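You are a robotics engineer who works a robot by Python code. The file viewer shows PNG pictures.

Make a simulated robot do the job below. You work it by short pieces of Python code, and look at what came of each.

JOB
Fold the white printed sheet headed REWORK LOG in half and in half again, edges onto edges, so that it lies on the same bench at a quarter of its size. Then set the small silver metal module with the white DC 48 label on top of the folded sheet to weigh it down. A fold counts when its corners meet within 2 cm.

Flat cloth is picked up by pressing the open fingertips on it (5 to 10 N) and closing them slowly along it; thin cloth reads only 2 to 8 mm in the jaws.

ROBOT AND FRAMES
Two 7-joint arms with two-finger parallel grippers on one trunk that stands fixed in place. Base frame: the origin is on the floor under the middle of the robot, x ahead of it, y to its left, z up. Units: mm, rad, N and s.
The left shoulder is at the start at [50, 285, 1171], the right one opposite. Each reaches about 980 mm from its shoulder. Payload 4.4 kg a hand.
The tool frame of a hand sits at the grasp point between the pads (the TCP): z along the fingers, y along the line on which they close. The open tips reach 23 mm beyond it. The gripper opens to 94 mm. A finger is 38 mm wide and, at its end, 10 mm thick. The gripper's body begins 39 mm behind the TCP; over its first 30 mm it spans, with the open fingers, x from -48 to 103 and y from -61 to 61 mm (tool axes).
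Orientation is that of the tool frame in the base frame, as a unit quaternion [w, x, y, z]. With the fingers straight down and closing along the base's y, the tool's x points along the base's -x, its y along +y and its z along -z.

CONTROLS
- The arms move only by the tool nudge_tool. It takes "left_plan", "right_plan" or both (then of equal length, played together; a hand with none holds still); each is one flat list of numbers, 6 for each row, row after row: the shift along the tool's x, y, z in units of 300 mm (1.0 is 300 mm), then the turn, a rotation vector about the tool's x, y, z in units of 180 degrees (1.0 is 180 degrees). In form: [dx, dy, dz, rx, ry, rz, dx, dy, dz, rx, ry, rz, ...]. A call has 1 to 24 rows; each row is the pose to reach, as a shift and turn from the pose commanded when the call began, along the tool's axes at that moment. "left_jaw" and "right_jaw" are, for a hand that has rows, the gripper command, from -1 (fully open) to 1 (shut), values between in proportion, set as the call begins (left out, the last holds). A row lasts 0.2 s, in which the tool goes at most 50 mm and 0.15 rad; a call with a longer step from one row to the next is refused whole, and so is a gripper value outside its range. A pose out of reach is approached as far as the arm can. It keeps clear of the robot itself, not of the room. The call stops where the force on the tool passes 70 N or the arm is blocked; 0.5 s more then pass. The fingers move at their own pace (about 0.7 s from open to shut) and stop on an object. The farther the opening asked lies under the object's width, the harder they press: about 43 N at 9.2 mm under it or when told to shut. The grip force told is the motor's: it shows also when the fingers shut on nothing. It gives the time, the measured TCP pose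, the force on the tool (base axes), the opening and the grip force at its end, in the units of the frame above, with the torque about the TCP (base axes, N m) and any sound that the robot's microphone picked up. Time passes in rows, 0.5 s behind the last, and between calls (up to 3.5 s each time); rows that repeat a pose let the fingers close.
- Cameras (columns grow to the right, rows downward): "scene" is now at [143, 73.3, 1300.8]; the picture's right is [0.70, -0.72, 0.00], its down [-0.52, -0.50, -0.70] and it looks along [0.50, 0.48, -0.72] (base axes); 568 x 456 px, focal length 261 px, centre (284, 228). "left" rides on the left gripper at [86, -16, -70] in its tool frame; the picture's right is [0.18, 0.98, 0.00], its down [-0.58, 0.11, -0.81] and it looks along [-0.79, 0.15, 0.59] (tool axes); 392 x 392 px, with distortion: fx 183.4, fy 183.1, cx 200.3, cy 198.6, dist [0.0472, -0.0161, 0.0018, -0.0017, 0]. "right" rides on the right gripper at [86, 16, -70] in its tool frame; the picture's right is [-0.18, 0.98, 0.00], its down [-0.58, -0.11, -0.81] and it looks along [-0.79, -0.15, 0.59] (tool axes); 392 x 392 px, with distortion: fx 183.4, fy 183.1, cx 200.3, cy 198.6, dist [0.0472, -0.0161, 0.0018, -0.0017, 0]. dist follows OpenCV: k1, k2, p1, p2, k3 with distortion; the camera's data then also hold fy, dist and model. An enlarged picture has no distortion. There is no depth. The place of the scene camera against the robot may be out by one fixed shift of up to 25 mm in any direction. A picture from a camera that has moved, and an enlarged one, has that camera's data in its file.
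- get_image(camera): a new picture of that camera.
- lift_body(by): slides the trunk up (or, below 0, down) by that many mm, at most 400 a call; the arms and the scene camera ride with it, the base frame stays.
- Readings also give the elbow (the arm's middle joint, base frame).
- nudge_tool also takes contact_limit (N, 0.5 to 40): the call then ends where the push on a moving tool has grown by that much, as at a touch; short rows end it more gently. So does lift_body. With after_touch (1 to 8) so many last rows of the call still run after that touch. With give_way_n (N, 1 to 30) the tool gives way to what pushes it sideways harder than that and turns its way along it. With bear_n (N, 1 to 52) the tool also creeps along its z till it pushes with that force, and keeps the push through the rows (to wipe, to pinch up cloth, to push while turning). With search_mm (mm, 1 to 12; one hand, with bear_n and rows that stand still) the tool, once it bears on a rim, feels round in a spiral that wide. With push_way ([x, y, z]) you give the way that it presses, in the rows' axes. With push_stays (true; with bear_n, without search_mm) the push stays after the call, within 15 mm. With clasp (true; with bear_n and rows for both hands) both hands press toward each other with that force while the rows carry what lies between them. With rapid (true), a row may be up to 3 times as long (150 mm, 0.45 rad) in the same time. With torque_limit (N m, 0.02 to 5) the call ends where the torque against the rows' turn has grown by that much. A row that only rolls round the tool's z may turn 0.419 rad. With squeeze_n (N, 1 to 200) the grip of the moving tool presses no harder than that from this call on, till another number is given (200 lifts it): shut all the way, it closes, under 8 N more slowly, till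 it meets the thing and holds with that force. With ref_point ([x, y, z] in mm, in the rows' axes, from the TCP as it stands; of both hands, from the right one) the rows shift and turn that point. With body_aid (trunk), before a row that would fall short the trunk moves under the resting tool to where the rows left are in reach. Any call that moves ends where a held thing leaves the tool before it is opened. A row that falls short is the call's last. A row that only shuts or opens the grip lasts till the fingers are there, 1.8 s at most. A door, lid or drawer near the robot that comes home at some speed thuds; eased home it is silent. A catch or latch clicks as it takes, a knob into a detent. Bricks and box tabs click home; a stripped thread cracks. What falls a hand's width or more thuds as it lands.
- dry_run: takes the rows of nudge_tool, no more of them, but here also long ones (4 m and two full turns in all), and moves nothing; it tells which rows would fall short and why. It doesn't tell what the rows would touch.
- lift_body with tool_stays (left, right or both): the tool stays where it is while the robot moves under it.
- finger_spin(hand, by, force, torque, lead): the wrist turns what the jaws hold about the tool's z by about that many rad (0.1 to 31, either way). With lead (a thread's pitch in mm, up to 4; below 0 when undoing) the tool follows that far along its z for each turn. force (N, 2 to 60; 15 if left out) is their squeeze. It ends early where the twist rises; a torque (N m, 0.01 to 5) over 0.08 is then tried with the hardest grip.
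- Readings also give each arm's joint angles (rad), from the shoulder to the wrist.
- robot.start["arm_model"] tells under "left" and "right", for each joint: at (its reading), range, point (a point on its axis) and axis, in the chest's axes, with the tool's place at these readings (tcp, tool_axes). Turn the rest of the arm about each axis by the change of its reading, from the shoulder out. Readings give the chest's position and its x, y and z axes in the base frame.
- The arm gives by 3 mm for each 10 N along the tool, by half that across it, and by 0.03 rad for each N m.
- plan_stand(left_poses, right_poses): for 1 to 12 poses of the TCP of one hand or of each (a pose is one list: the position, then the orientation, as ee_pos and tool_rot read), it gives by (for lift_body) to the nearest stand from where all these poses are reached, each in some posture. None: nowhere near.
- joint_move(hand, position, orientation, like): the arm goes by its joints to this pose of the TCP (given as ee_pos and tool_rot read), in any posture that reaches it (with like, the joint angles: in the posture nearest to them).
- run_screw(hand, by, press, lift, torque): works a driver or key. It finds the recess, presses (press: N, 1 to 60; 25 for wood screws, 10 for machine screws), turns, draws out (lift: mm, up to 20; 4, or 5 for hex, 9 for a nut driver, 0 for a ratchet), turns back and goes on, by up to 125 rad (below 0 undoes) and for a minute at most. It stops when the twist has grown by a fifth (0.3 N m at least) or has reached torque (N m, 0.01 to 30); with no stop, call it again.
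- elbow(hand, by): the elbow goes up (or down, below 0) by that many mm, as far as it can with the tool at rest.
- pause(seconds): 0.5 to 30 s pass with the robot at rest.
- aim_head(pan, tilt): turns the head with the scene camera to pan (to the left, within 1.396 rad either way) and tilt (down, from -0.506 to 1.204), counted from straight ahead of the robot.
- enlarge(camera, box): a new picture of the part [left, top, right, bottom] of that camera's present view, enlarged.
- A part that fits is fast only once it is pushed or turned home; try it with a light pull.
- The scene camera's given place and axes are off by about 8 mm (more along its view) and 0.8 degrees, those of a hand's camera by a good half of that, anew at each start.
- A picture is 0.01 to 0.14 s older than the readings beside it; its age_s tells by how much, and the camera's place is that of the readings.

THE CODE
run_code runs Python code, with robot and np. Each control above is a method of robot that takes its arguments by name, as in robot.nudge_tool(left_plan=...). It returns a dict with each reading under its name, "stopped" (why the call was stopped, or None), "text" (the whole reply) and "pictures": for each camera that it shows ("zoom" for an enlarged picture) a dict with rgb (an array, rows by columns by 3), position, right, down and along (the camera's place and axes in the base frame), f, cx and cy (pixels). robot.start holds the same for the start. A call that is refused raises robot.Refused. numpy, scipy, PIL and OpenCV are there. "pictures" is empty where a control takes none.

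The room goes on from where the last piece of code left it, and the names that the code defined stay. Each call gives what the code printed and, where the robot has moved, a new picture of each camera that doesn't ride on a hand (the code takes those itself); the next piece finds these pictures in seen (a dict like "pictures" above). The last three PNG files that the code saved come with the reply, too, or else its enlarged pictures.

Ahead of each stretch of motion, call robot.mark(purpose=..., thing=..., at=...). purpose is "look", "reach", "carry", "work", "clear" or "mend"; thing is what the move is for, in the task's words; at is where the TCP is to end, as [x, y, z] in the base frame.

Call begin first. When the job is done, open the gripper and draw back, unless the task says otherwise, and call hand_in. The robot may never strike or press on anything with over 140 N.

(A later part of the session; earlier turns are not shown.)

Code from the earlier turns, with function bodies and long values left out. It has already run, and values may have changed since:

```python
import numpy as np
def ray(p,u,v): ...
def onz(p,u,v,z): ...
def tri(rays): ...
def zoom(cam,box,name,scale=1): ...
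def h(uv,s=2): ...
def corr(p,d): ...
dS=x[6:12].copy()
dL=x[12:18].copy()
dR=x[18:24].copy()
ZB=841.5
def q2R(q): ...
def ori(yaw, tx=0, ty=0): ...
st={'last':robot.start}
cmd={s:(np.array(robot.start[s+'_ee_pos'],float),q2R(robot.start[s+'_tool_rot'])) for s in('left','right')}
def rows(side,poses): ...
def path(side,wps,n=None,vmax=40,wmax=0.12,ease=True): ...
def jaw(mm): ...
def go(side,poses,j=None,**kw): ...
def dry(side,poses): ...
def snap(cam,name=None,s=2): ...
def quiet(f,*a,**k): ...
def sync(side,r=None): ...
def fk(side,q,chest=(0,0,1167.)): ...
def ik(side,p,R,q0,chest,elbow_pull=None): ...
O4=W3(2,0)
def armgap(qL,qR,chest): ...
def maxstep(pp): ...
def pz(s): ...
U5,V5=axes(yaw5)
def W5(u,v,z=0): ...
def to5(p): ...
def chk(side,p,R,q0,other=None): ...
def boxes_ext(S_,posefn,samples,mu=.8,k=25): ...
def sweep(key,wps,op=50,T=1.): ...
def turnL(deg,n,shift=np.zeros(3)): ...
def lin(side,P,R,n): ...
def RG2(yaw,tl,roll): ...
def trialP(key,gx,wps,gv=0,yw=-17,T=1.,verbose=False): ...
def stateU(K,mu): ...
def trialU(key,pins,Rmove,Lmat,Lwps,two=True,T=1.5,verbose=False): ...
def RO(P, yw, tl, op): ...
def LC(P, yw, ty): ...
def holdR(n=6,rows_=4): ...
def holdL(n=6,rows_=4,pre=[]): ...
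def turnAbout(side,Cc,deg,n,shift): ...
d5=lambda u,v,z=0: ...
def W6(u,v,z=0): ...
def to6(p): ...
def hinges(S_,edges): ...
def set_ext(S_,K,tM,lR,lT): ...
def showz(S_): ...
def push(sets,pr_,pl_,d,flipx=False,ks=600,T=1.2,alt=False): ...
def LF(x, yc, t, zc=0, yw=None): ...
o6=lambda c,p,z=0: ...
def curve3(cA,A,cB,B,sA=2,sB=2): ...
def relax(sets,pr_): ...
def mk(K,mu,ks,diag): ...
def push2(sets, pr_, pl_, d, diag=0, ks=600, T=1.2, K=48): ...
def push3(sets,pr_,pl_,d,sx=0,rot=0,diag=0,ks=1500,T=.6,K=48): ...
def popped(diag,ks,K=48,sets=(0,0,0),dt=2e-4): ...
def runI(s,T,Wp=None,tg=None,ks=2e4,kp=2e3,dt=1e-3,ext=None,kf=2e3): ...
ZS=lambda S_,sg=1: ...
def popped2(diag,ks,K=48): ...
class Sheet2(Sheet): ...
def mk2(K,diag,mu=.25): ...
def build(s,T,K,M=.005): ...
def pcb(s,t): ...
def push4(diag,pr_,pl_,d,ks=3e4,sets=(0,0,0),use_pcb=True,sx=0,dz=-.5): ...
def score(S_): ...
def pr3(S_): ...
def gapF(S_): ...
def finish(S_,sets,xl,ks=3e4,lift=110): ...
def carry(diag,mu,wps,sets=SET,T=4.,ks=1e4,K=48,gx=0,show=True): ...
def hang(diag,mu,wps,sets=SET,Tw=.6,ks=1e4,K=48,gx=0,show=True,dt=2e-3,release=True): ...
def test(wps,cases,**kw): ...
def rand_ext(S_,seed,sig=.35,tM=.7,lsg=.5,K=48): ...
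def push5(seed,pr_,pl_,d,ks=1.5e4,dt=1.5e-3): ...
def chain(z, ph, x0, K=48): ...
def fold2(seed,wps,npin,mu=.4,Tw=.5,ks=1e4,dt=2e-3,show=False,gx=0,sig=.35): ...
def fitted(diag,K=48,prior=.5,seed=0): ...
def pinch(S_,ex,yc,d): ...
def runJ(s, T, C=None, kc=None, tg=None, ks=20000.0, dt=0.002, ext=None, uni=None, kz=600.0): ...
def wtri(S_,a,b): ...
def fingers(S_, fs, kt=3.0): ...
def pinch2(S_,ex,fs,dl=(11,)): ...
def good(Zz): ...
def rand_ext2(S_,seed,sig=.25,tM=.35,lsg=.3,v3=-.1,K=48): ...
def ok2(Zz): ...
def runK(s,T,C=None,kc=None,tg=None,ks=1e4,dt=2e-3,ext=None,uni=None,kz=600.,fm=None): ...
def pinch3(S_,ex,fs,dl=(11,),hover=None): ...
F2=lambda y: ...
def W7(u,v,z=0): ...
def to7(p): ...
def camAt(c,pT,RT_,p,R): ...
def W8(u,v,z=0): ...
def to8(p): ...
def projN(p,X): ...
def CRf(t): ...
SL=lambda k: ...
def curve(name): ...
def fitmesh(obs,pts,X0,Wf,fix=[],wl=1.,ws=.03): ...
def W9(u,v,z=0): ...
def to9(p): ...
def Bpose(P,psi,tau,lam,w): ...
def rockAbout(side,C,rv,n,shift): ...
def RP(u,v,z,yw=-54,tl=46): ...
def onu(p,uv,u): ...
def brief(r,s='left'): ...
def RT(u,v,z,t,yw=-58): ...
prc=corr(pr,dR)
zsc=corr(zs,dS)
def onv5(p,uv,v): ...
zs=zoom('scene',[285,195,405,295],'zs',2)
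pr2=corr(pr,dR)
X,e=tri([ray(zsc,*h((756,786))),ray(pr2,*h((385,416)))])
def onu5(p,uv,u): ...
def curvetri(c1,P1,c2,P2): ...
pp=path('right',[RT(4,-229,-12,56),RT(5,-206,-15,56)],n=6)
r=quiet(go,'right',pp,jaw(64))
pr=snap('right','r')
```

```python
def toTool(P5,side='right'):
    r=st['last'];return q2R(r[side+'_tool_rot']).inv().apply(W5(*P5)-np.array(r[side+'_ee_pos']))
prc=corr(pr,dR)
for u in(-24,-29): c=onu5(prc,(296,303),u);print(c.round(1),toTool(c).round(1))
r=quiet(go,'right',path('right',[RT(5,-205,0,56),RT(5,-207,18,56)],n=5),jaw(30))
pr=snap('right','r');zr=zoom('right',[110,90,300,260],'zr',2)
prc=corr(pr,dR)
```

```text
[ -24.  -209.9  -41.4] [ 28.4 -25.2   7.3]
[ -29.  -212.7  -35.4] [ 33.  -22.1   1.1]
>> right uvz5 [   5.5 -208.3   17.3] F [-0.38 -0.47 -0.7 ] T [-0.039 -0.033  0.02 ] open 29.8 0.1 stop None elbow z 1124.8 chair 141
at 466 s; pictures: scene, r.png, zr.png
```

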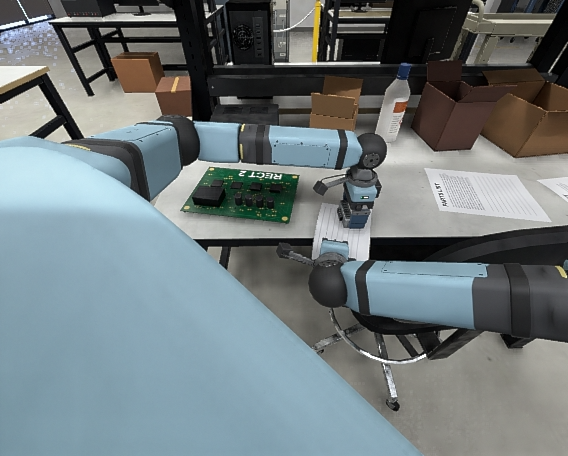

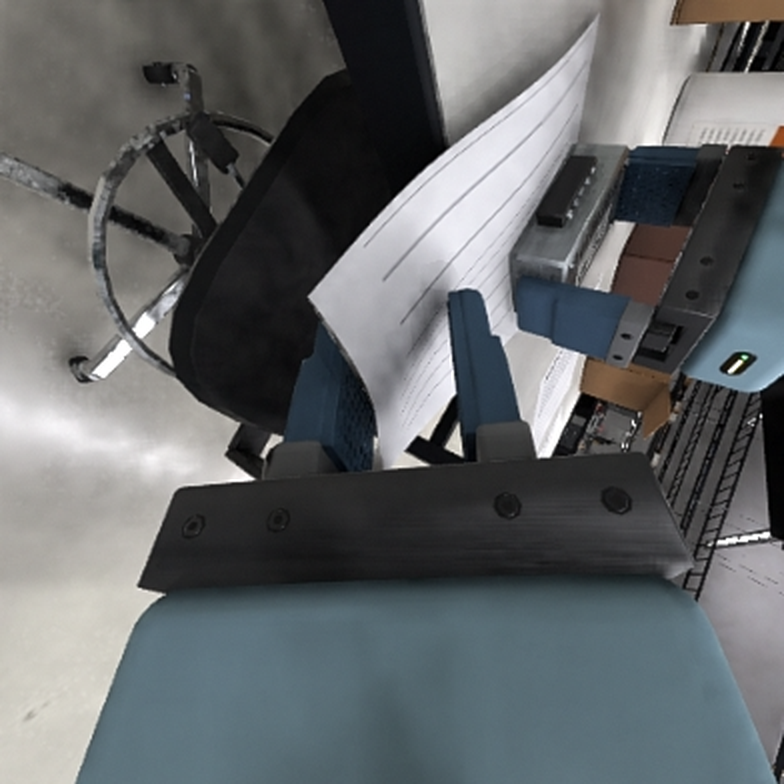

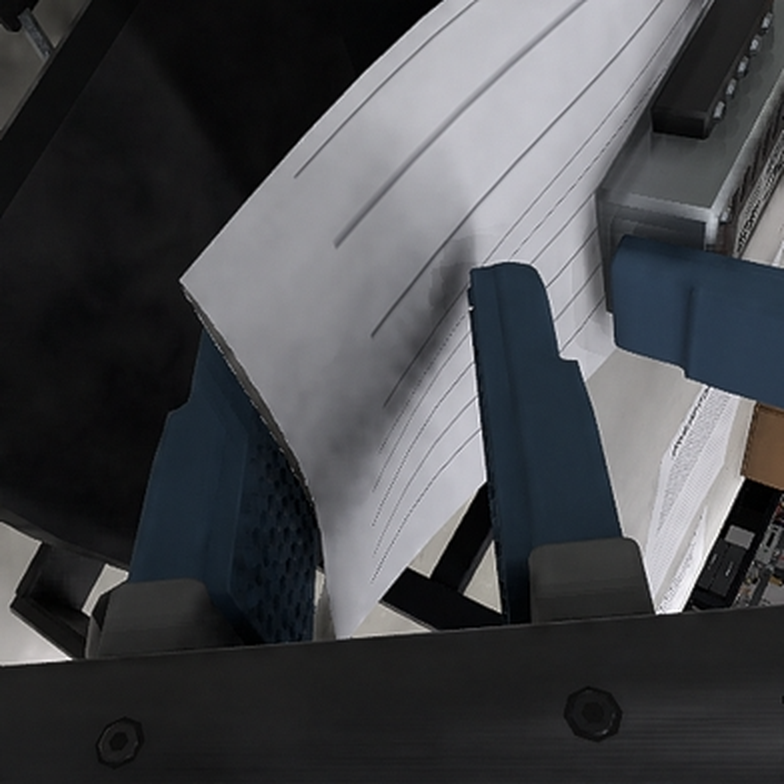

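```python
r=quiet(go,'right',[RT(5,-206.5,z,56) for z in(21,25,28,29,29,29,29)],1.0,squeeze_n=20);brief(r,'left')
pr=snap('right','r');zr=zoom('right',[110,90,300,260],'zr',2);zs=zoom('scene',[285,195,405,295],'zs',2)
```

```text
>> right uvz5 [   5.3 -207.7   26.2] F [ 0.37 -0.22 -0.35] T [-0.017 -0.037 -0.15 ] open 1.6 39.0 stop None elbow z 1137.9 chair 143
>> left uvz5 [ 63.6 -60.5  32.3] F [-0.15 -0.2  -0.61] T [-0.017  0.027  0.04 ] open 79.6 43.1 stop None elbow z 1066.7
at 467 s; pictures: scene, r.png, zr.png, zs.png
```

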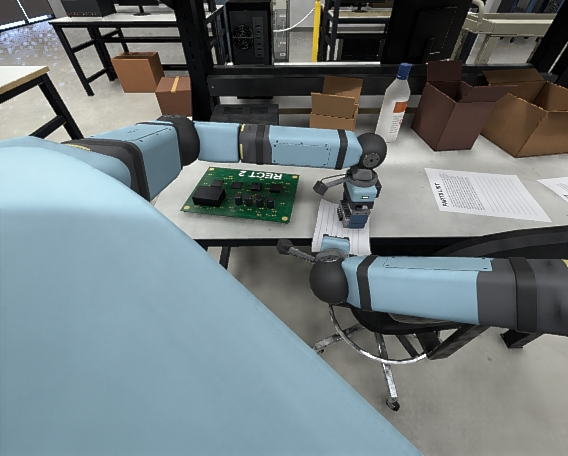

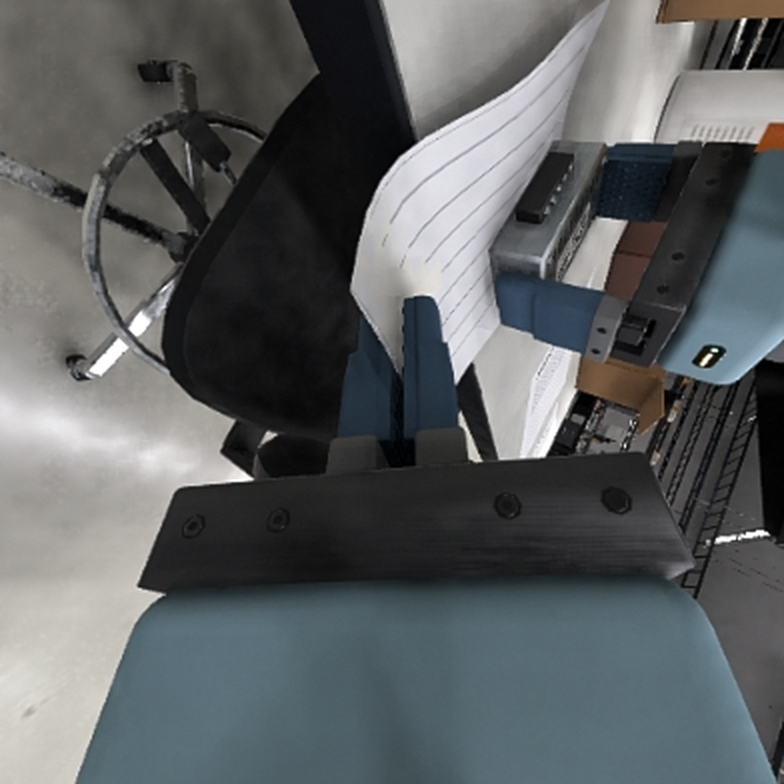

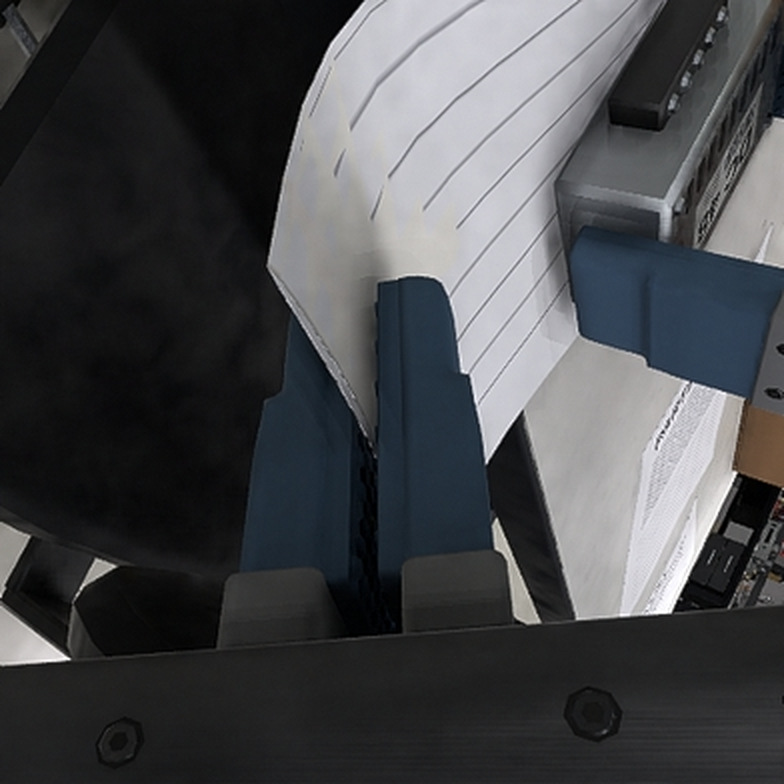

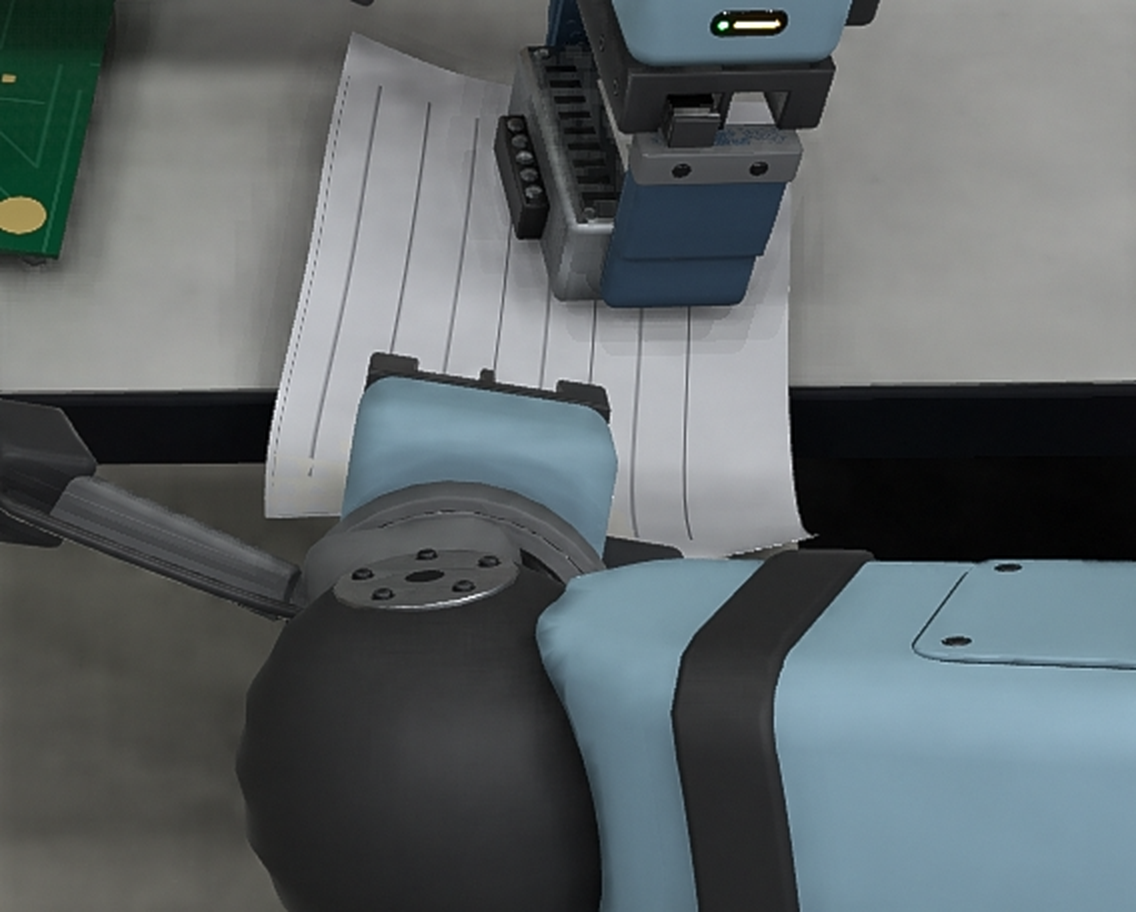

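```python
r=st['last'];ch=np.array(r['chest position']);qL=np.array(r['left_joint angles']);qR=np.array(r['right_joint angles']);print(qL,qR,ch)
sync('left')
wL=[(W5(66,-56,62),ori(-42)),(W5(105,0,105),ori(0)),(W5(140,60,115),ori(60)),(W5(150,75,115),ori(118))]
ppL=path('left',wL,n=24,vmax=30,wmax=.13);print(maxstep(ppL))
q=qL.copy();FL=np.linspace(W5(54,165,225),W5(-66,195,225),20)
for p,R in ppL[3::4]:
    q=chk('left',p,R,q,qR);w=fk('left',q,ch)[0];print('    cam',to5(p+R.apply([86,-16,-70])).round(),'flap',np.linalg.norm(FL[:,None]-np.linspace(w[3],w[5],30)[None],axis=2).min().round())
qLw=q.copy();dry('left',ppL)
print('press');qLp=chk('left',W5(55,-45,34),ori(122),qLw,qR)
q=qR.copy()
for a in [(5,-208,115,54,-55),(2,-190,165,38,-52),(-2,-160,200,22,-49),(-5,-136,212,12,-48),(-5,-120,170,35,-48),(-5,-105,110,52,-48),(-5,-98,60,56,-48),(-5,-98,25,56,-48)]:
    print(a,end=' ');q=chk('right',*RT(*a),q,qLw)
print(armgap(qLp,q,ch))
```

```text
[ 1.124  0.826 -1.328  1.676  1.271 -1.508  0.058] [ 1.461 -0.264 -2.063  1.602 -2.787  1.162  0.284] [   1.3    0.  1190.7]
(np.float64(19.003415508507608), 0.1304961226029252)
[ 80. -36.  88.] err 0.0 chair 248.0 arms 271.0 q [ 1.19  0.8  -1.27  1.62  1.31 -1.6   0.35] wrist [ 80. -36. 250.]
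    cam [ 10. -88. 158.] flap 204.0
[109.   6. 106.] err 0.0 chair 284.0 arms 293.0 q [ 1.23  0.71 -1.23  1.45  1.3  -1.64  0.77] wrist [109.   6. 268.]
    cam [ 74. -74. 176.] flap 173.0
[129.  41. 113.] err 0.0 chair 317.0 arms 300.0 q [ 1.25  0.64 -1.2   1.29  1.27 -1.66  1.2 ] wrist [129.  41. 275.]
    cam [139. -46. 183.] flap 150.0
[141.  62. 115.] err 0.0 chair 337.0 arms 298.0 q [ 1.25  0.58 -1.16  1.18  1.24 -1.67  1.66] wrist [141.  62. 277.]
    cam [193.  -8. 185.] flap 138.0
[148.  72. 115.] err 0.0 chair 346.0 arms 290.0 q [ 1.24  0.55 -1.12  1.12  1.2  -1.68  2.14] wrist [148.  72. 277.]
    cam [228.  37. 185.] flap 134.0
[150.  75. 115.] err 0.0 chair 349.0 arms 285.0 q [ 1.23  0.53 -1.09  1.1   1.17 -1.7   2.53] wrist [150.  75. 277.]
    cam [237.  74. 185.] flap 132.0
every row is in reach
press
[ 55. -45.  34.] err 0.0 chair 241.0 arms 224.0 q [ 0.97  0.8  -1.09  1.66  1.17 -1.62  2.87] wrist [ 55. -45. 196.]
(5, -208, 115, 54, -55) [   5. -208.  115.] err 0.0 chair 170.0 arms 230.0 q [ 1.61 -0.21 -1.94  1.71 -2.62  1.15  0.17] wrist [  -4. -339.  210.]
(2, -190, 165, 38, -52) [   2. -190.  165.] err 0.0 chair 196.0 arms 190.0 q [ 1.65 -0.21 -1.77  1.6  -2.16  1.13 -0.21] wrist [   0. -290.  293.]
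(-2, -160, 200, 22, -49) [  -2. -160.  200.] err 0.0 chair 226.0 arms 150.0 q [ 1.63 -0.28 -1.63  1.36 -1.81  1.28 -0.59] wrist [   0. -221.  350.]
(-5, -136, 212, 12, -48) [  -5. -136.  212.] err 0.0 chair 231.0 arms 124.0 q [ 1.63 -0.37 -1.58  1.13 -1.66  1.42 -0.79] wrist [  -3. -170.  370.]
(-5, -120, 170, 35, -48) [  -5. -120.  170.] err 0.0 chair 190.0 arms 132.0 q [ 1.56 -0.3  -1.67  1.32 -2.08  1.11 -0.54] wrist [  -0. -213.  303.]
(-5, -105, 110, 52, -48) [  -5. -105.  110.] err 0.0 chair 129.0 arms 167.0 q [ 1.41 -0.27 -1.76  1.35 -2.56  0.95 -0.29] wrist [   2. -232.  210.]
(-5, -98, 60, 56, -48) [ -5. -98.  60.] err 0.0 chair 101.0 arms 204.0 q [ 1.32 -0.29 -1.82  1.28 -2.75  0.88 -0.2 ] wrist [   2. -232.  151.]
(-5, -98, 25, 56, -48) [ -5. -98.  25.] err 0.0 chair 88.0 arms 232.0 q [ 1.26 -0.3  -1.85  1.23 -2.8   0.85 -0.18] wrist [   2. -232.  116.]
162.40241149229496
at 467 s; pictures: scene
```

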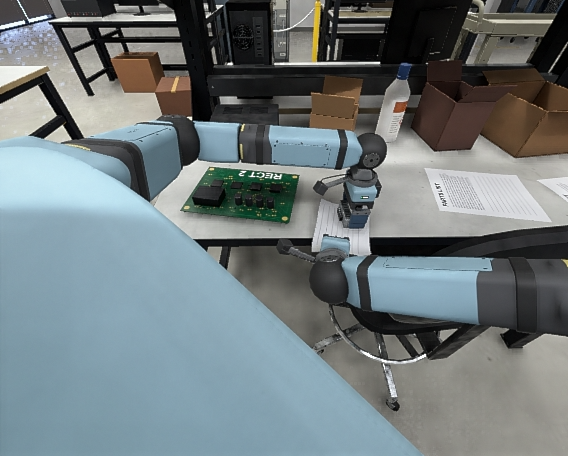

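```python
wL[-1]=(W5(150,75,115),ori(123))
ppL=path('left',wL,n=24,vmax=30,wmax=.13)
sync('right');p0=cmd['right']
ppR=[p0]*8+path('right',[RT(5,-208,110,55,-55),RT(2,-192,160,41,-52)],n=16,vmax=30)
print(maxstep(ppL),maxstep(ppR))
robot.mark(purpose='work',thing='REWORK LOG sheet: stand it on its far edge for the second fold',at=RT(-5,-136,212,12,-48)[0].tolist())
r=robot.nudge_tool(left_plan=rows('left',ppL),right_plan=rows('right',ppR));st['last']=r
if r['stopped']: print(r['text']);sync('left');sync('right')
else: cmd['left']=ppL[-1];cmd['right']=ppR[-1]
brief(r,'left');brief(r,'right')
pl=snap('left','l');pr=snap('right','r');zs=zoom('scene',[270,140,410,260],'zs',2)
```

```text
(np.float64(19.134105169515696), 0.1343919468261268) (np.float64(158.44781475299686), 1.008944626784658)
>> left uvz5 [151.4  74.3 115.1] F [ 0.86  0.59 -0.8 ] T [-0.025 -0.031 -0.02 ] open 79.6 43.1 stop None elbow z 1071.4 
>> right uvz5 [   1.4 -188.9  162.2] F [ 0.18  1.01 -0.2 ] T [0.034 0.011 0.01 ] open 1.6 21.4 stop None elbow z 1235.2 chair 194
at 473 s; pictures: scene, l.png, r.png, zs.png
```

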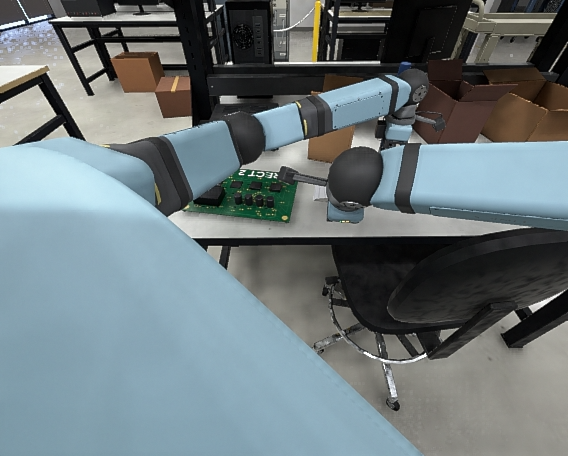

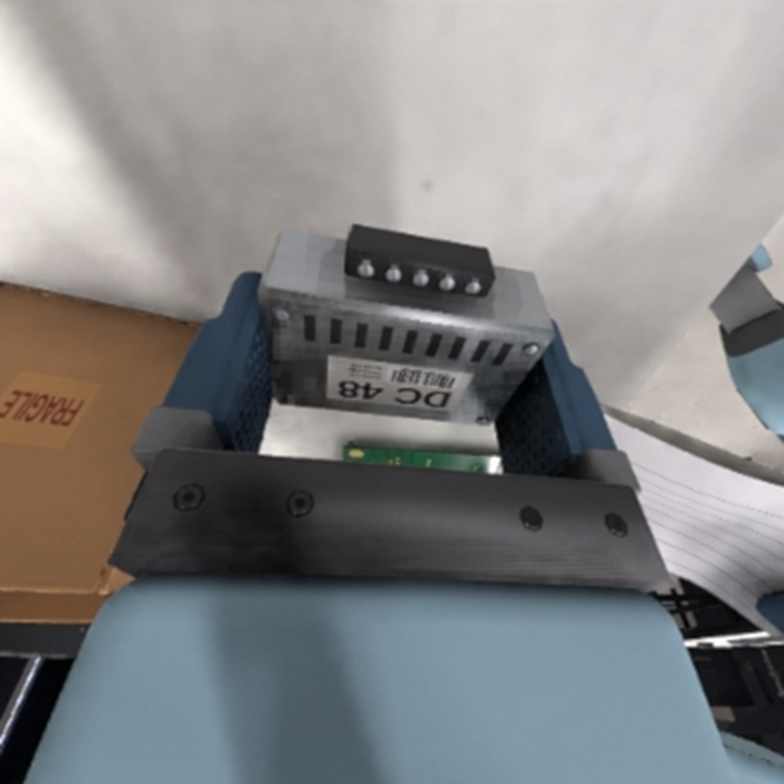

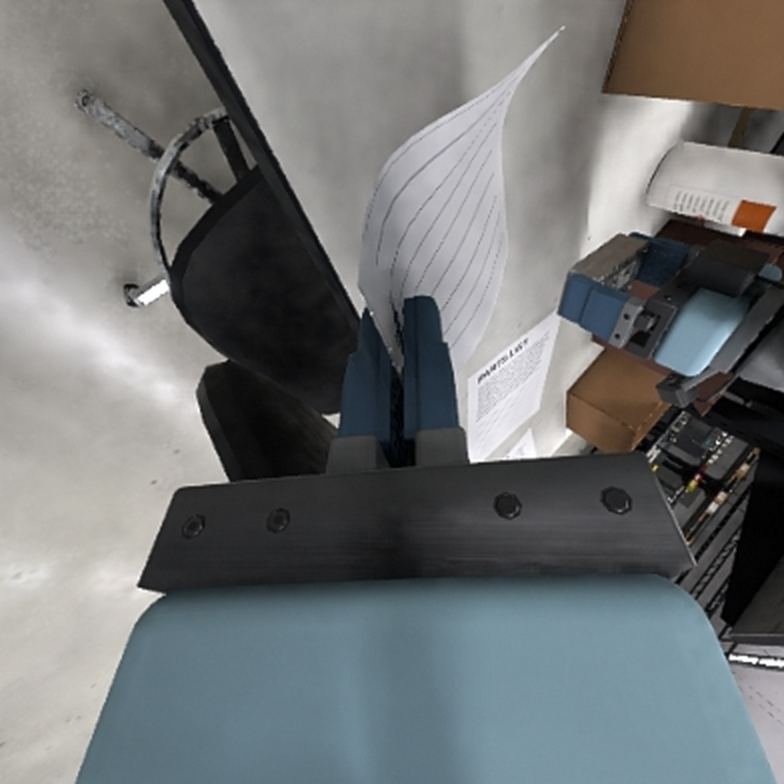

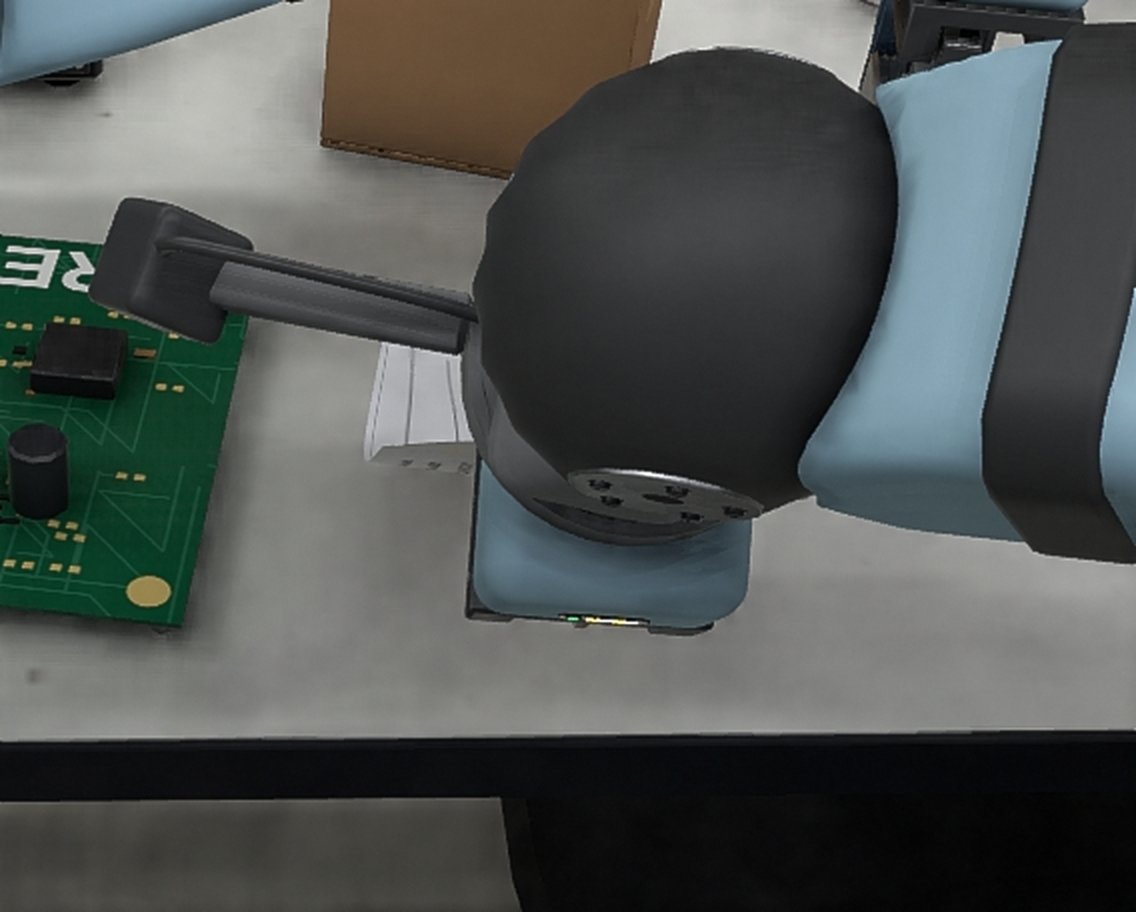

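```python
zr=zoom('right',[130,0,330,200],'zr',2)
zl=zoom('left',[280,190,392,330],'zl',2)
zrc=corr(zr,dR)
def ontool(p,uv,x,side='right'):
    r=st['last'];R=q2R(r[side+'_tool_rot']);T=np.array(r[side+'_ee_pos']);o,d=ray(p,*h(uv));o_=R.inv().apply(o-T);d_=R.inv().apply(d);t=(x-o_[0])/d_[0]
    return o_+t*d_,to5(o+t*d)
prc=corr(pr,dR)
for uv in[(358,285),(366,205),(385,163),(440,122),(490,88),(530,57),(565,25)]:
    print(uv,[np.round(a,0).tolist() for a in ontool(prc,uv,35)])
```

```text
(358, 285) [[35.0, -6.0, 0.0], [-34.0, -193.0, 158.0]]
(366, 205) [[35.0, -6.0, 37.0], [-33.0, -169.0, 131.0]]
(385, 163) [[35.0, -1.0, 62.0], [-33.0, -149.0, 115.0]]
(440, 122) [[35.0, 18.0, 86.0], [-33.0, -118.0, 110.0]]
(490, 88) [[35.0, 38.0, 107.0], [-32.0, -89.0, 107.0]]
(530, 57) [[35.0, 58.0, 132.0], [-32.0, -58.0, 101.0]]
(565, 25) [[35.0, 79.0, 165.0], [-32.0, -20.0, 90.0]]
at 473 s; pictures: zr.png, zl.png
```

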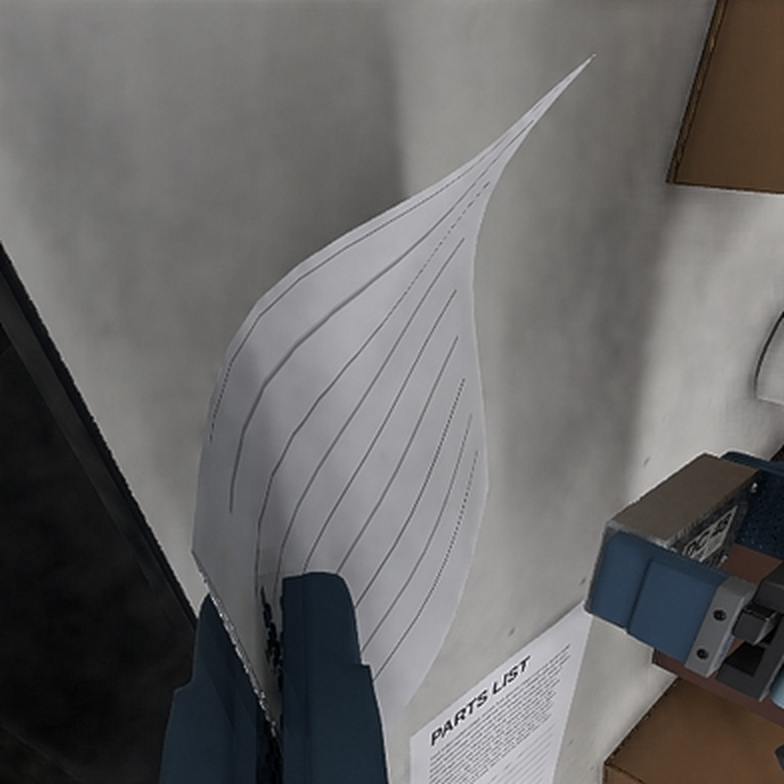

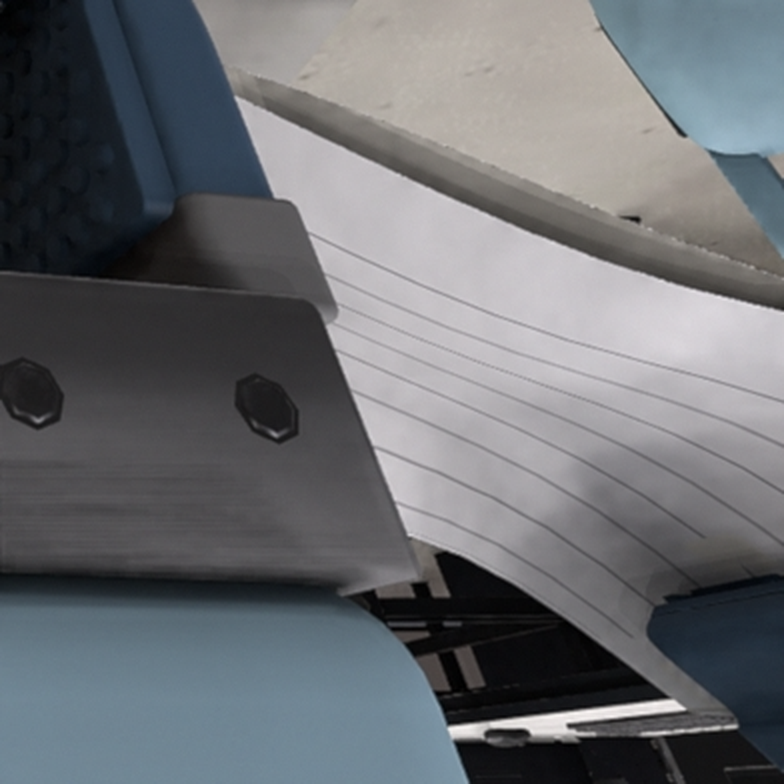

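```python
plc=corr(pl,dL);prc=corr(pr,dR)
X,e=tri([ray(prc,*h((507,245))),ray(plc,*h((606,410)))]);print('far open corner?',to5(X).round(1),e)
for uv in[(507,245),(497,310),(480,350),(466,372)]:
    print(uv,[np.round(a,0).tolist() for a in ontool(prc,uv,-102)])
for z in(40,60,80,100): print(z,to5(onz(plc,*h((606,410)),ZB+z)).round())
r=st['last'];ch=np.array(r['chest position']);qL=np.array(r['left_joint angles']);qR=np.array(r['right_joint angles'])
qq=qR.copy()
for a in[(0,-195,170,50,-50),(0,-195,180,58,-50)]: qq=chk('right',*RT(*a),qq,qL)
q=qL.copy()
for P in[(110,50,150),(50,0,155),(45,-15,110),(45,-40,75),(45,-58,55)]:
    q=chk('left',W5(*P),ori(122),q,qq)
```

```text
far open corner? [ 80.1 -36.4  71.5] [6.3, 6.3]
(507, 245) [[-102.0, 69.0, 216.0], [106.0, 4.0, 44.0]]
(497, 310) [[-102.0, 49.0, 139.0], [105.0, -62.0, 90.0]]
(480, 350) [[-102.0, 32.0, 102.0], [104.0, -99.0, 106.0]]
(466, 372) [[-102.0, 21.0, 84.0], [104.0, -119.0, 112.0]]
40 [ 42. -74.  40.]
60 [ 70. -52.  60.]
80 [ 98. -30.  80.]
100 [126.  -9. 100.]
[  -0. -195.  170.] err 0.0 chair 197.0 arms 188.0 q [ 1.69 -0.19 -1.84  1.7  -2.41  1.07 -0.02] wrist [   2. -319.  274.]
[  -0. -195.  180.] err 0.0 chair 198.0 arms 184.0 q [ 1.68 -0.18 -1.84  1.74 -2.6   1.1   0.08] wrist [   2. -332.  266.]
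[110.  50. 150.] err 0.0 chair 333.0 arms 207.0 q [ 1.21  0.64 -1.04  1.31  1.21 -1.79  2.68] wrist [110.  50. 312.]
[ 50.  -0. 155.] err 0.0 chair 303.0 arms 207.0 q [ 1.13  0.81 -1.    1.6   1.27 -1.81  2.8 ] wrist [ 50.  -0. 317.]
[ 45. -15. 110.] err 0.0 chair 283.0 arms 181.0 q [ 1.06  0.83 -1.02  1.64  1.24 -1.74  2.82] wrist [ 45. -15. 272.]
[ 45. -40.  75.] err 0.0 chair 255.0 arms 151.0 q [ 1.    0.83 -1.04  1.7   1.21 -1.7   2.87] wrist [ 45. -40. 237.]
[ 45. -58.  55.] err 0.0 chair 236.0 arms 132.0 q [ 0.96  0.83 -1.06  1.73  1.19 -1.67  2.91] wrist [ 45. -58. 217.]
at 473 s; pictures: none, as the robot has not moved
```

```python
def both(ppL,ppR,**kw):
    n=max(len(ppL),len(ppR));ppL=ppL+[ppL[-1]]*(n-len(ppL));ppR=ppR+[ppR[-1]]*(n-len(ppR))
    r=robot.nudge_tool(left_plan=rows('left',ppL),right_plan=rows('right',ppR),**kw);st['last']=r
    if r['stopped']: print(r['text']);sync('left');sync('right')
    else: cmd['left']=ppL[-1];cmd['right']=ppR[-1]
    brief(r,'left');brief(r,'right');print('arm gap',armgap(r['left_joint angles'],r['right_joint angles'],np.array(r['chest position'])).round());return r
RL_=ori(121)
robot.mark(purpose='mend',thing='REWORK LOG sheet: bend its far part down with the module',at=W5(45,-58,75).tolist())
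ppL=path('left',[(W5(115,52,146),RL_),(W5(50,6,150),RL_),(W5(45,-15,114),RL_),(W5(45,-34,93),RL_)],n=18,vmax=22)
ppR=[cmd['right']]*8+path('right',[RT(0,-192,185,57,-50)],n=10)
r=both(ppL,ppR)
pl=snap('left','l');pr=snap('right','r')
```

```text
>> left uvz5 [ 45.8 -35.2  93.6] F [-0.28  0.61 -1.  ] T [ 0.027  0.017 -0.02 ] open 79.6 43.2 stop None elbow z 1041.4 
>> right uvz5 [ 1.000e-01 -1.913e+02  1.864e+02] F [-0.55 -0.2  -0.1 ] T [-0.08   0.013 -0.02 ] open 2.1 22.7 stop None elbow z 1239.6 chair 203
arm gap 155.0
at 477 s; pictures: scene, l.png, r.png
```

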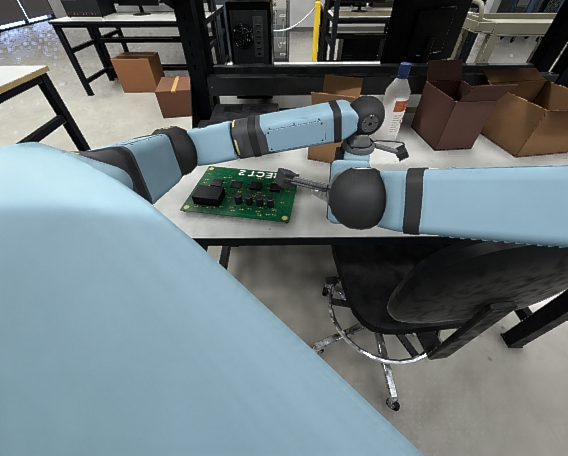

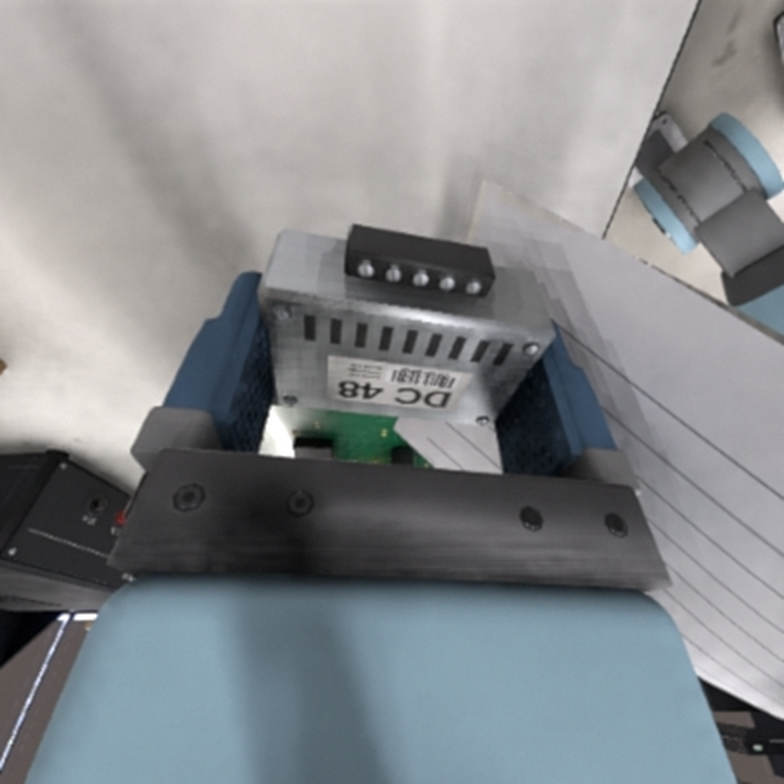

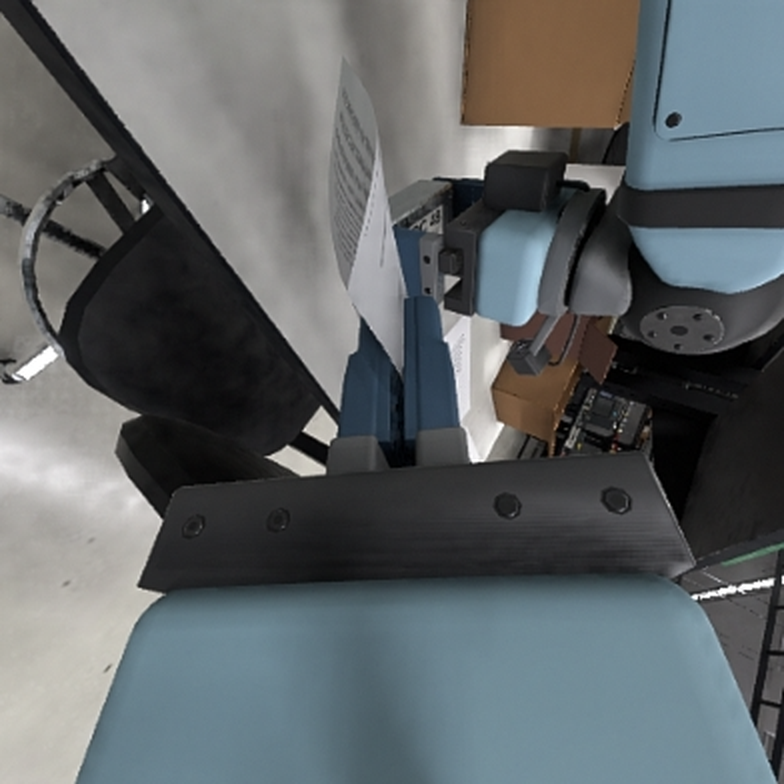

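```python
zr=zoom('right',[120,15,290,185],'zr',2)
prc=corr(pr,dR);plc=corr(pl,dL)
for uv in[(347,288),(362,235),(375,175),(377,135),(368,100),(344,57)]:
    print(uv,[np.round(a,0).tolist() for a in ontool(prc,uv,35)])
X,e=tri([ray(prc,*h((344,57))),ray(plc,*h((394,427)))]);print('far crease corner',to5(X).round(1),e)
for z in(20,35,50): print(z,to5(onz(plc,*h((486,181)),ZB+z)).round())
r=robot.pause(seconds=1);st['last']=r;brief(r,'right');brief(r,'left')
```

```text
(347, 288) [[35.0, -8.0, 4.0], [-35.0, -193.0, 178.0]]
(362, 235) [[35.0, -6.0, 26.0], [-35.0, -173.0, 168.0]]
(375, 175) [[35.0, -3.0, 61.0], [-36.0, -143.0, 151.0]]
(377, 135) [[35.0, -4.0, 94.0], [-37.0, -116.0, 132.0]]
(368, 100) [[35.0, -9.0, 136.0], [-37.0, -84.0, 104.0]]
(344, 57) [[35.0, -28.0, 222.0], [-39.0, -22.0, 42.0]]
far crease corner [-42.5 -33.9  54.3] [1.9, 1.9]
20 [ 74. -63.  20.]
35 [ 80. -60.  35.]
50 [ 87. -56.  50.]
>> right uvz5 [ 1.000e-01 -1.911e+02  1.862e+02] F [-0.18 -0.19 -0.2 ] T [-0.059  0.022  0.   ] open 2.1 22.8 stop None elbow z 1243.0 chair 203
>> left uvz5 [ 45.8 -35.   93.6] F [-0.15  0.35 -0.73] T [-0.039 -0.033  0.01 ] open 79.6 43.1 stop None elbow z 1041.4
at 478 s; pictures: scene, zr.png
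```

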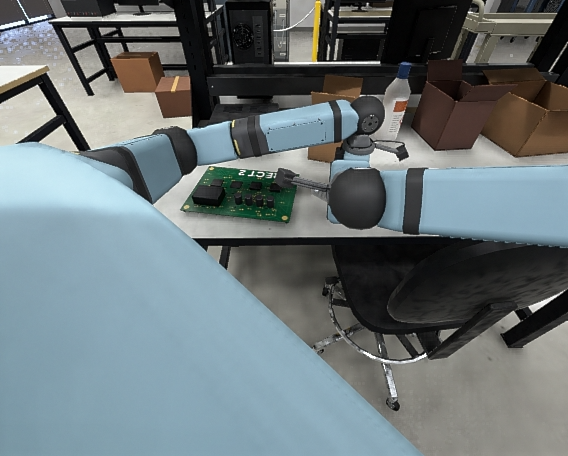

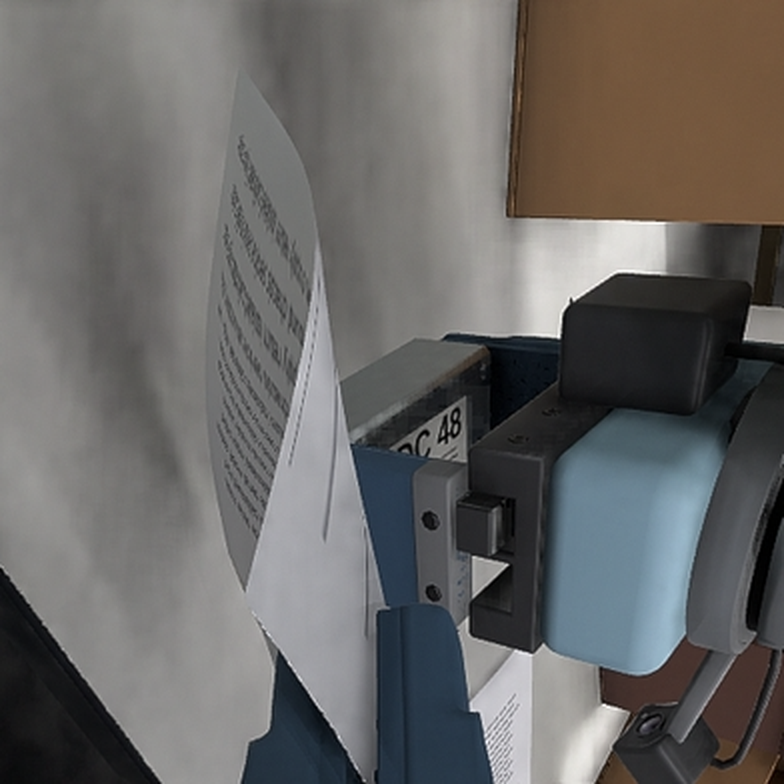

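```python
ppL=path('left',[(W5(42,-58,80),RL_)],n=6)
ppR=path('right',[RT(0,-192,192,57,-50)],n=6)
dry('left',ppL)
r=both(ppL,ppR)
pl=snap('left','l');pr=snap('right','r');zr=zoom('right',[100,15,290,205],'zr',2)
```

```text
every row is in reach
>> left uvz5 [ 41.9 -58.8  80.4] F [ 1.03  0.32 -1.  ] T [ 0.018 -0.041  0.03 ] open 79.6 42.7 stop None elbow z 1035.2 
>> right uvz5 [ 1.000e-01 -1.916e+02  1.931e+02] F [-0.25 -0.31 -0.2 ] T [-0.067  0.029  0.   ] open 2.3 21.7 stop None elbow z 1244.5 chair 206
arm gap 130.0
at 480 s; pictures: scene, l.png, r.png, zr.png
```

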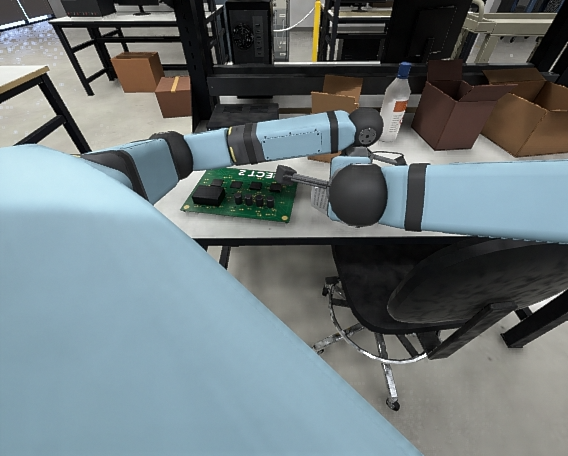

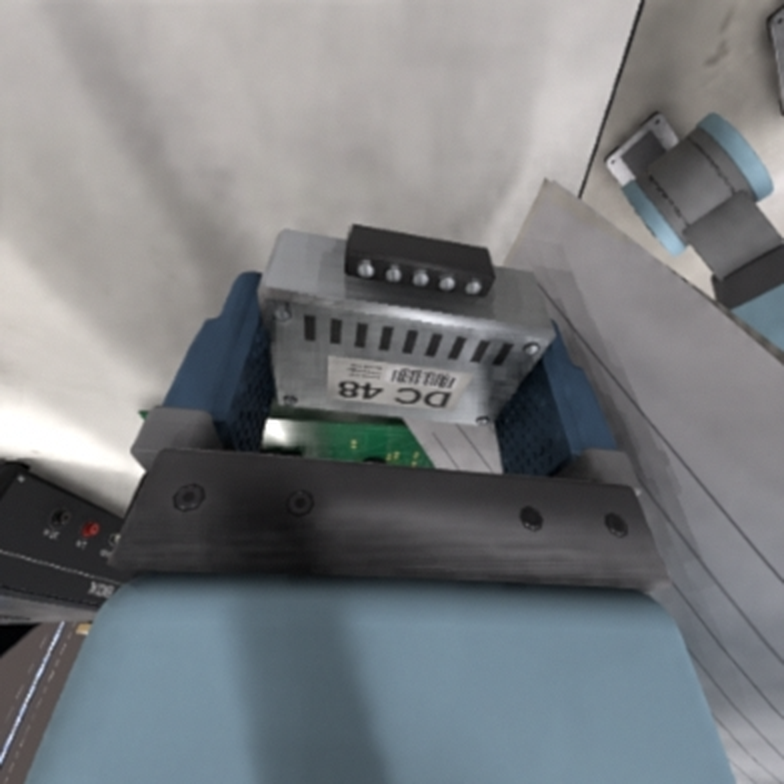

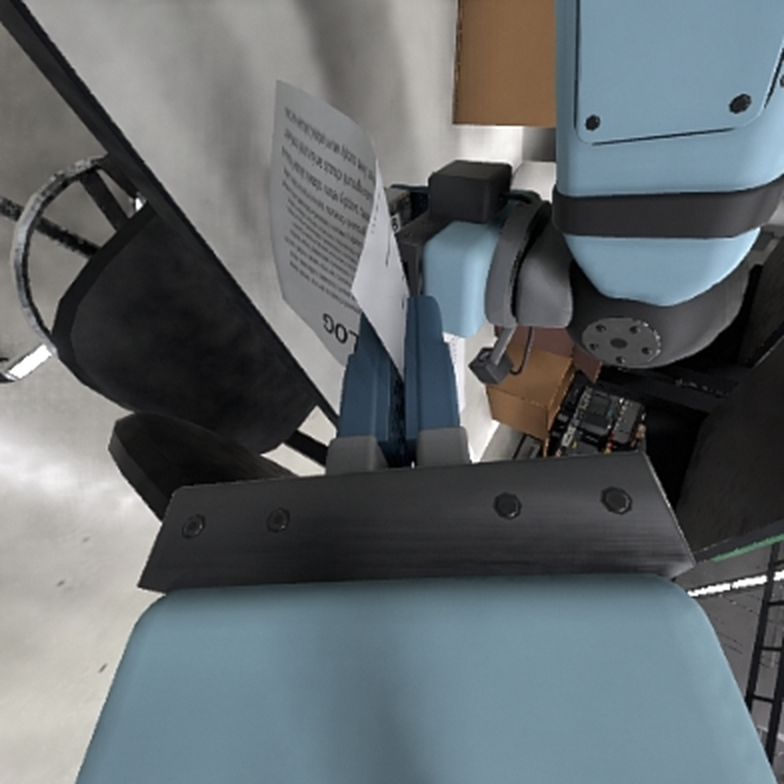

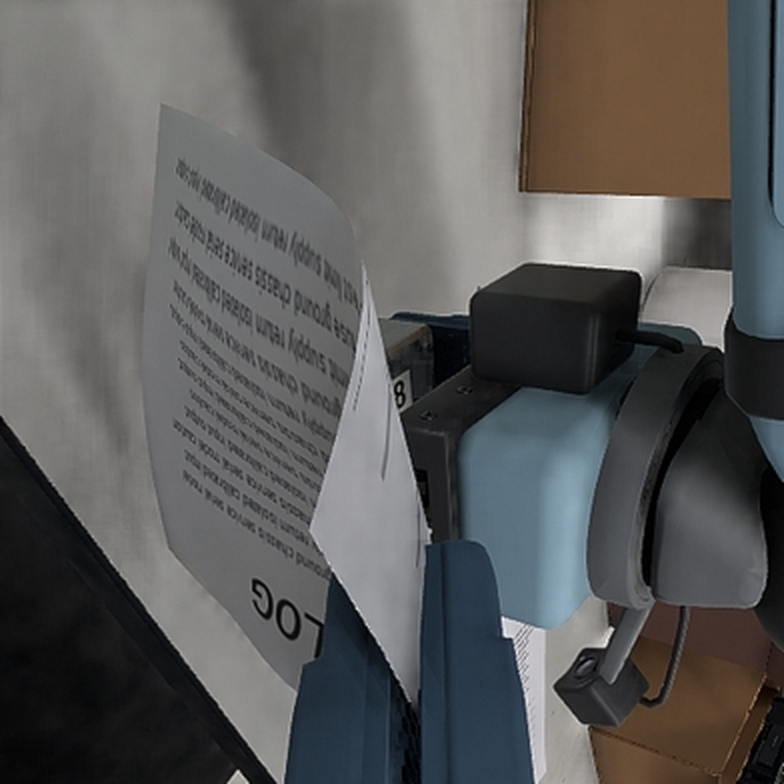

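```python
prc=corr(pr,dR);plc=corr(pl,dL);zrc=corr(zr,dR)
for uv in[(311,528),(340,410),(361,300),(358,245),(338,201),(290,165),(230,132),(161,103)]:
    print(uv,[np.round(a,0).tolist() for a in ontool(zrc,uv,37)])
X,e=tri([ray(zrc,*h((161,103))),ray(plc,*h((404,420)))]);print('far crease corner',to5(X).round(1),e)
X,e=tri([ray(zrc,*h((169,548))),ray(plc,*h((546,180)))]);print('far open corner',to5(X).round(1),e)
print([to5(onz(zrc,*h((169,548)),ZB+z)).round() for z in (0,10,20,30)])
print([to5(onz(plc,*h((546,180)),ZB+z)).round() for z in (0,10,20,30)])
```

```text
(311, 528) [[37.0, -5.0, 0.0], [-37.0, -195.0, 189.0]]
(340, 410) [[37.0, -3.0, 23.0], [-37.0, -174.0, 178.0]]
(361, 300) [[37.0, -2.0, 53.0], [-38.0, -148.0, 163.0]]
(358, 245) [[37.0, -3.0, 74.0], [-38.0, -132.0, 150.0]]
(338, 201) [[37.0, -8.0, 96.0], [-38.0, -116.0, 134.0]]
(290, 165) [[37.0, -20.0, 123.0], [-39.0, -100.0, 110.0]]
(230, 132) [[37.0, -38.0, 156.0], [-39.0, -81.0, 77.0]]
(161, 103) [[37.0, -64.0, 199.0], [-39.0, -59.0, 31.0]]
far crease corner [-41.1 -63.4  38. ] [1.6, 1.6]
far open corner [  76.5 -108.3   13.1] [3.5, 3.5]
[array([  88., -103.,    0.]), array([  81., -109.,   10.]), array([  74., -115.,   20.]), array([  67., -121.,   30.])]
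[array([  69., -111.,    0.]), array([  73., -107.,   10.]), array([  77., -103.,   20.]), array([ 81., -99.,  30.])]
at 480 s; pictures: none, as the robot has not moved
```

```python
r=st['last'];ch=np.array(r['chest position']);qL=np.array(r['left_joint angles']);qR=np.array(r['right_joint angles'])
RL_=ori(119)
ppL=path('left',[(W5(22,-50,73),ori(120)),(W5(2,-46,62),RL_)],n=8)
ppR=path('right',[RT(0,-194,176,57,-50)],n=8)
q=chk('left',*ppL[-1],qL,ik('right',*ppR[-1],qR,ch));print(to5(fk('left',q,ch)[0][3]).round())
dry('left',ppL)
robot.mark(purpose='work',thing='REWORK LOG sheet: stop its far edge with the module',at=W5(2,-28,34).tolist())
r=both(ppL,ppR)
pl=snap('left','l');pr=snap('right','r');zr=zoom('right',[100,15,290,205],'zr',2)
```

```text
[  2. -46.  62.] err 0.0 chair 270.0 arms 152.0 q [ 0.94  0.93 -1.03  1.78  1.22 -1.66  2.81] wrist [  2. -46. 224.]
[-389. -127.  197.]
every row is in reach
>> left uvz5 [  3.1 -45.3  61.6] F [-0.26  0.47 -0.5 ] T [0.006 0.008 0.   ] open 79.6 43.3 stop None elbow z 1037.5 
>> right uvz5 [  -0.4 -194.1  177.1] F [-0.94 -0.53 -0.7 ] T [-0.084  0.055  0.06 ] open 2.3 21.9 stop None elbow z 1231.7 chair 199
arm gap 150.0
at 482 s; pictures: scene, l.png, r.png, zr.png
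```

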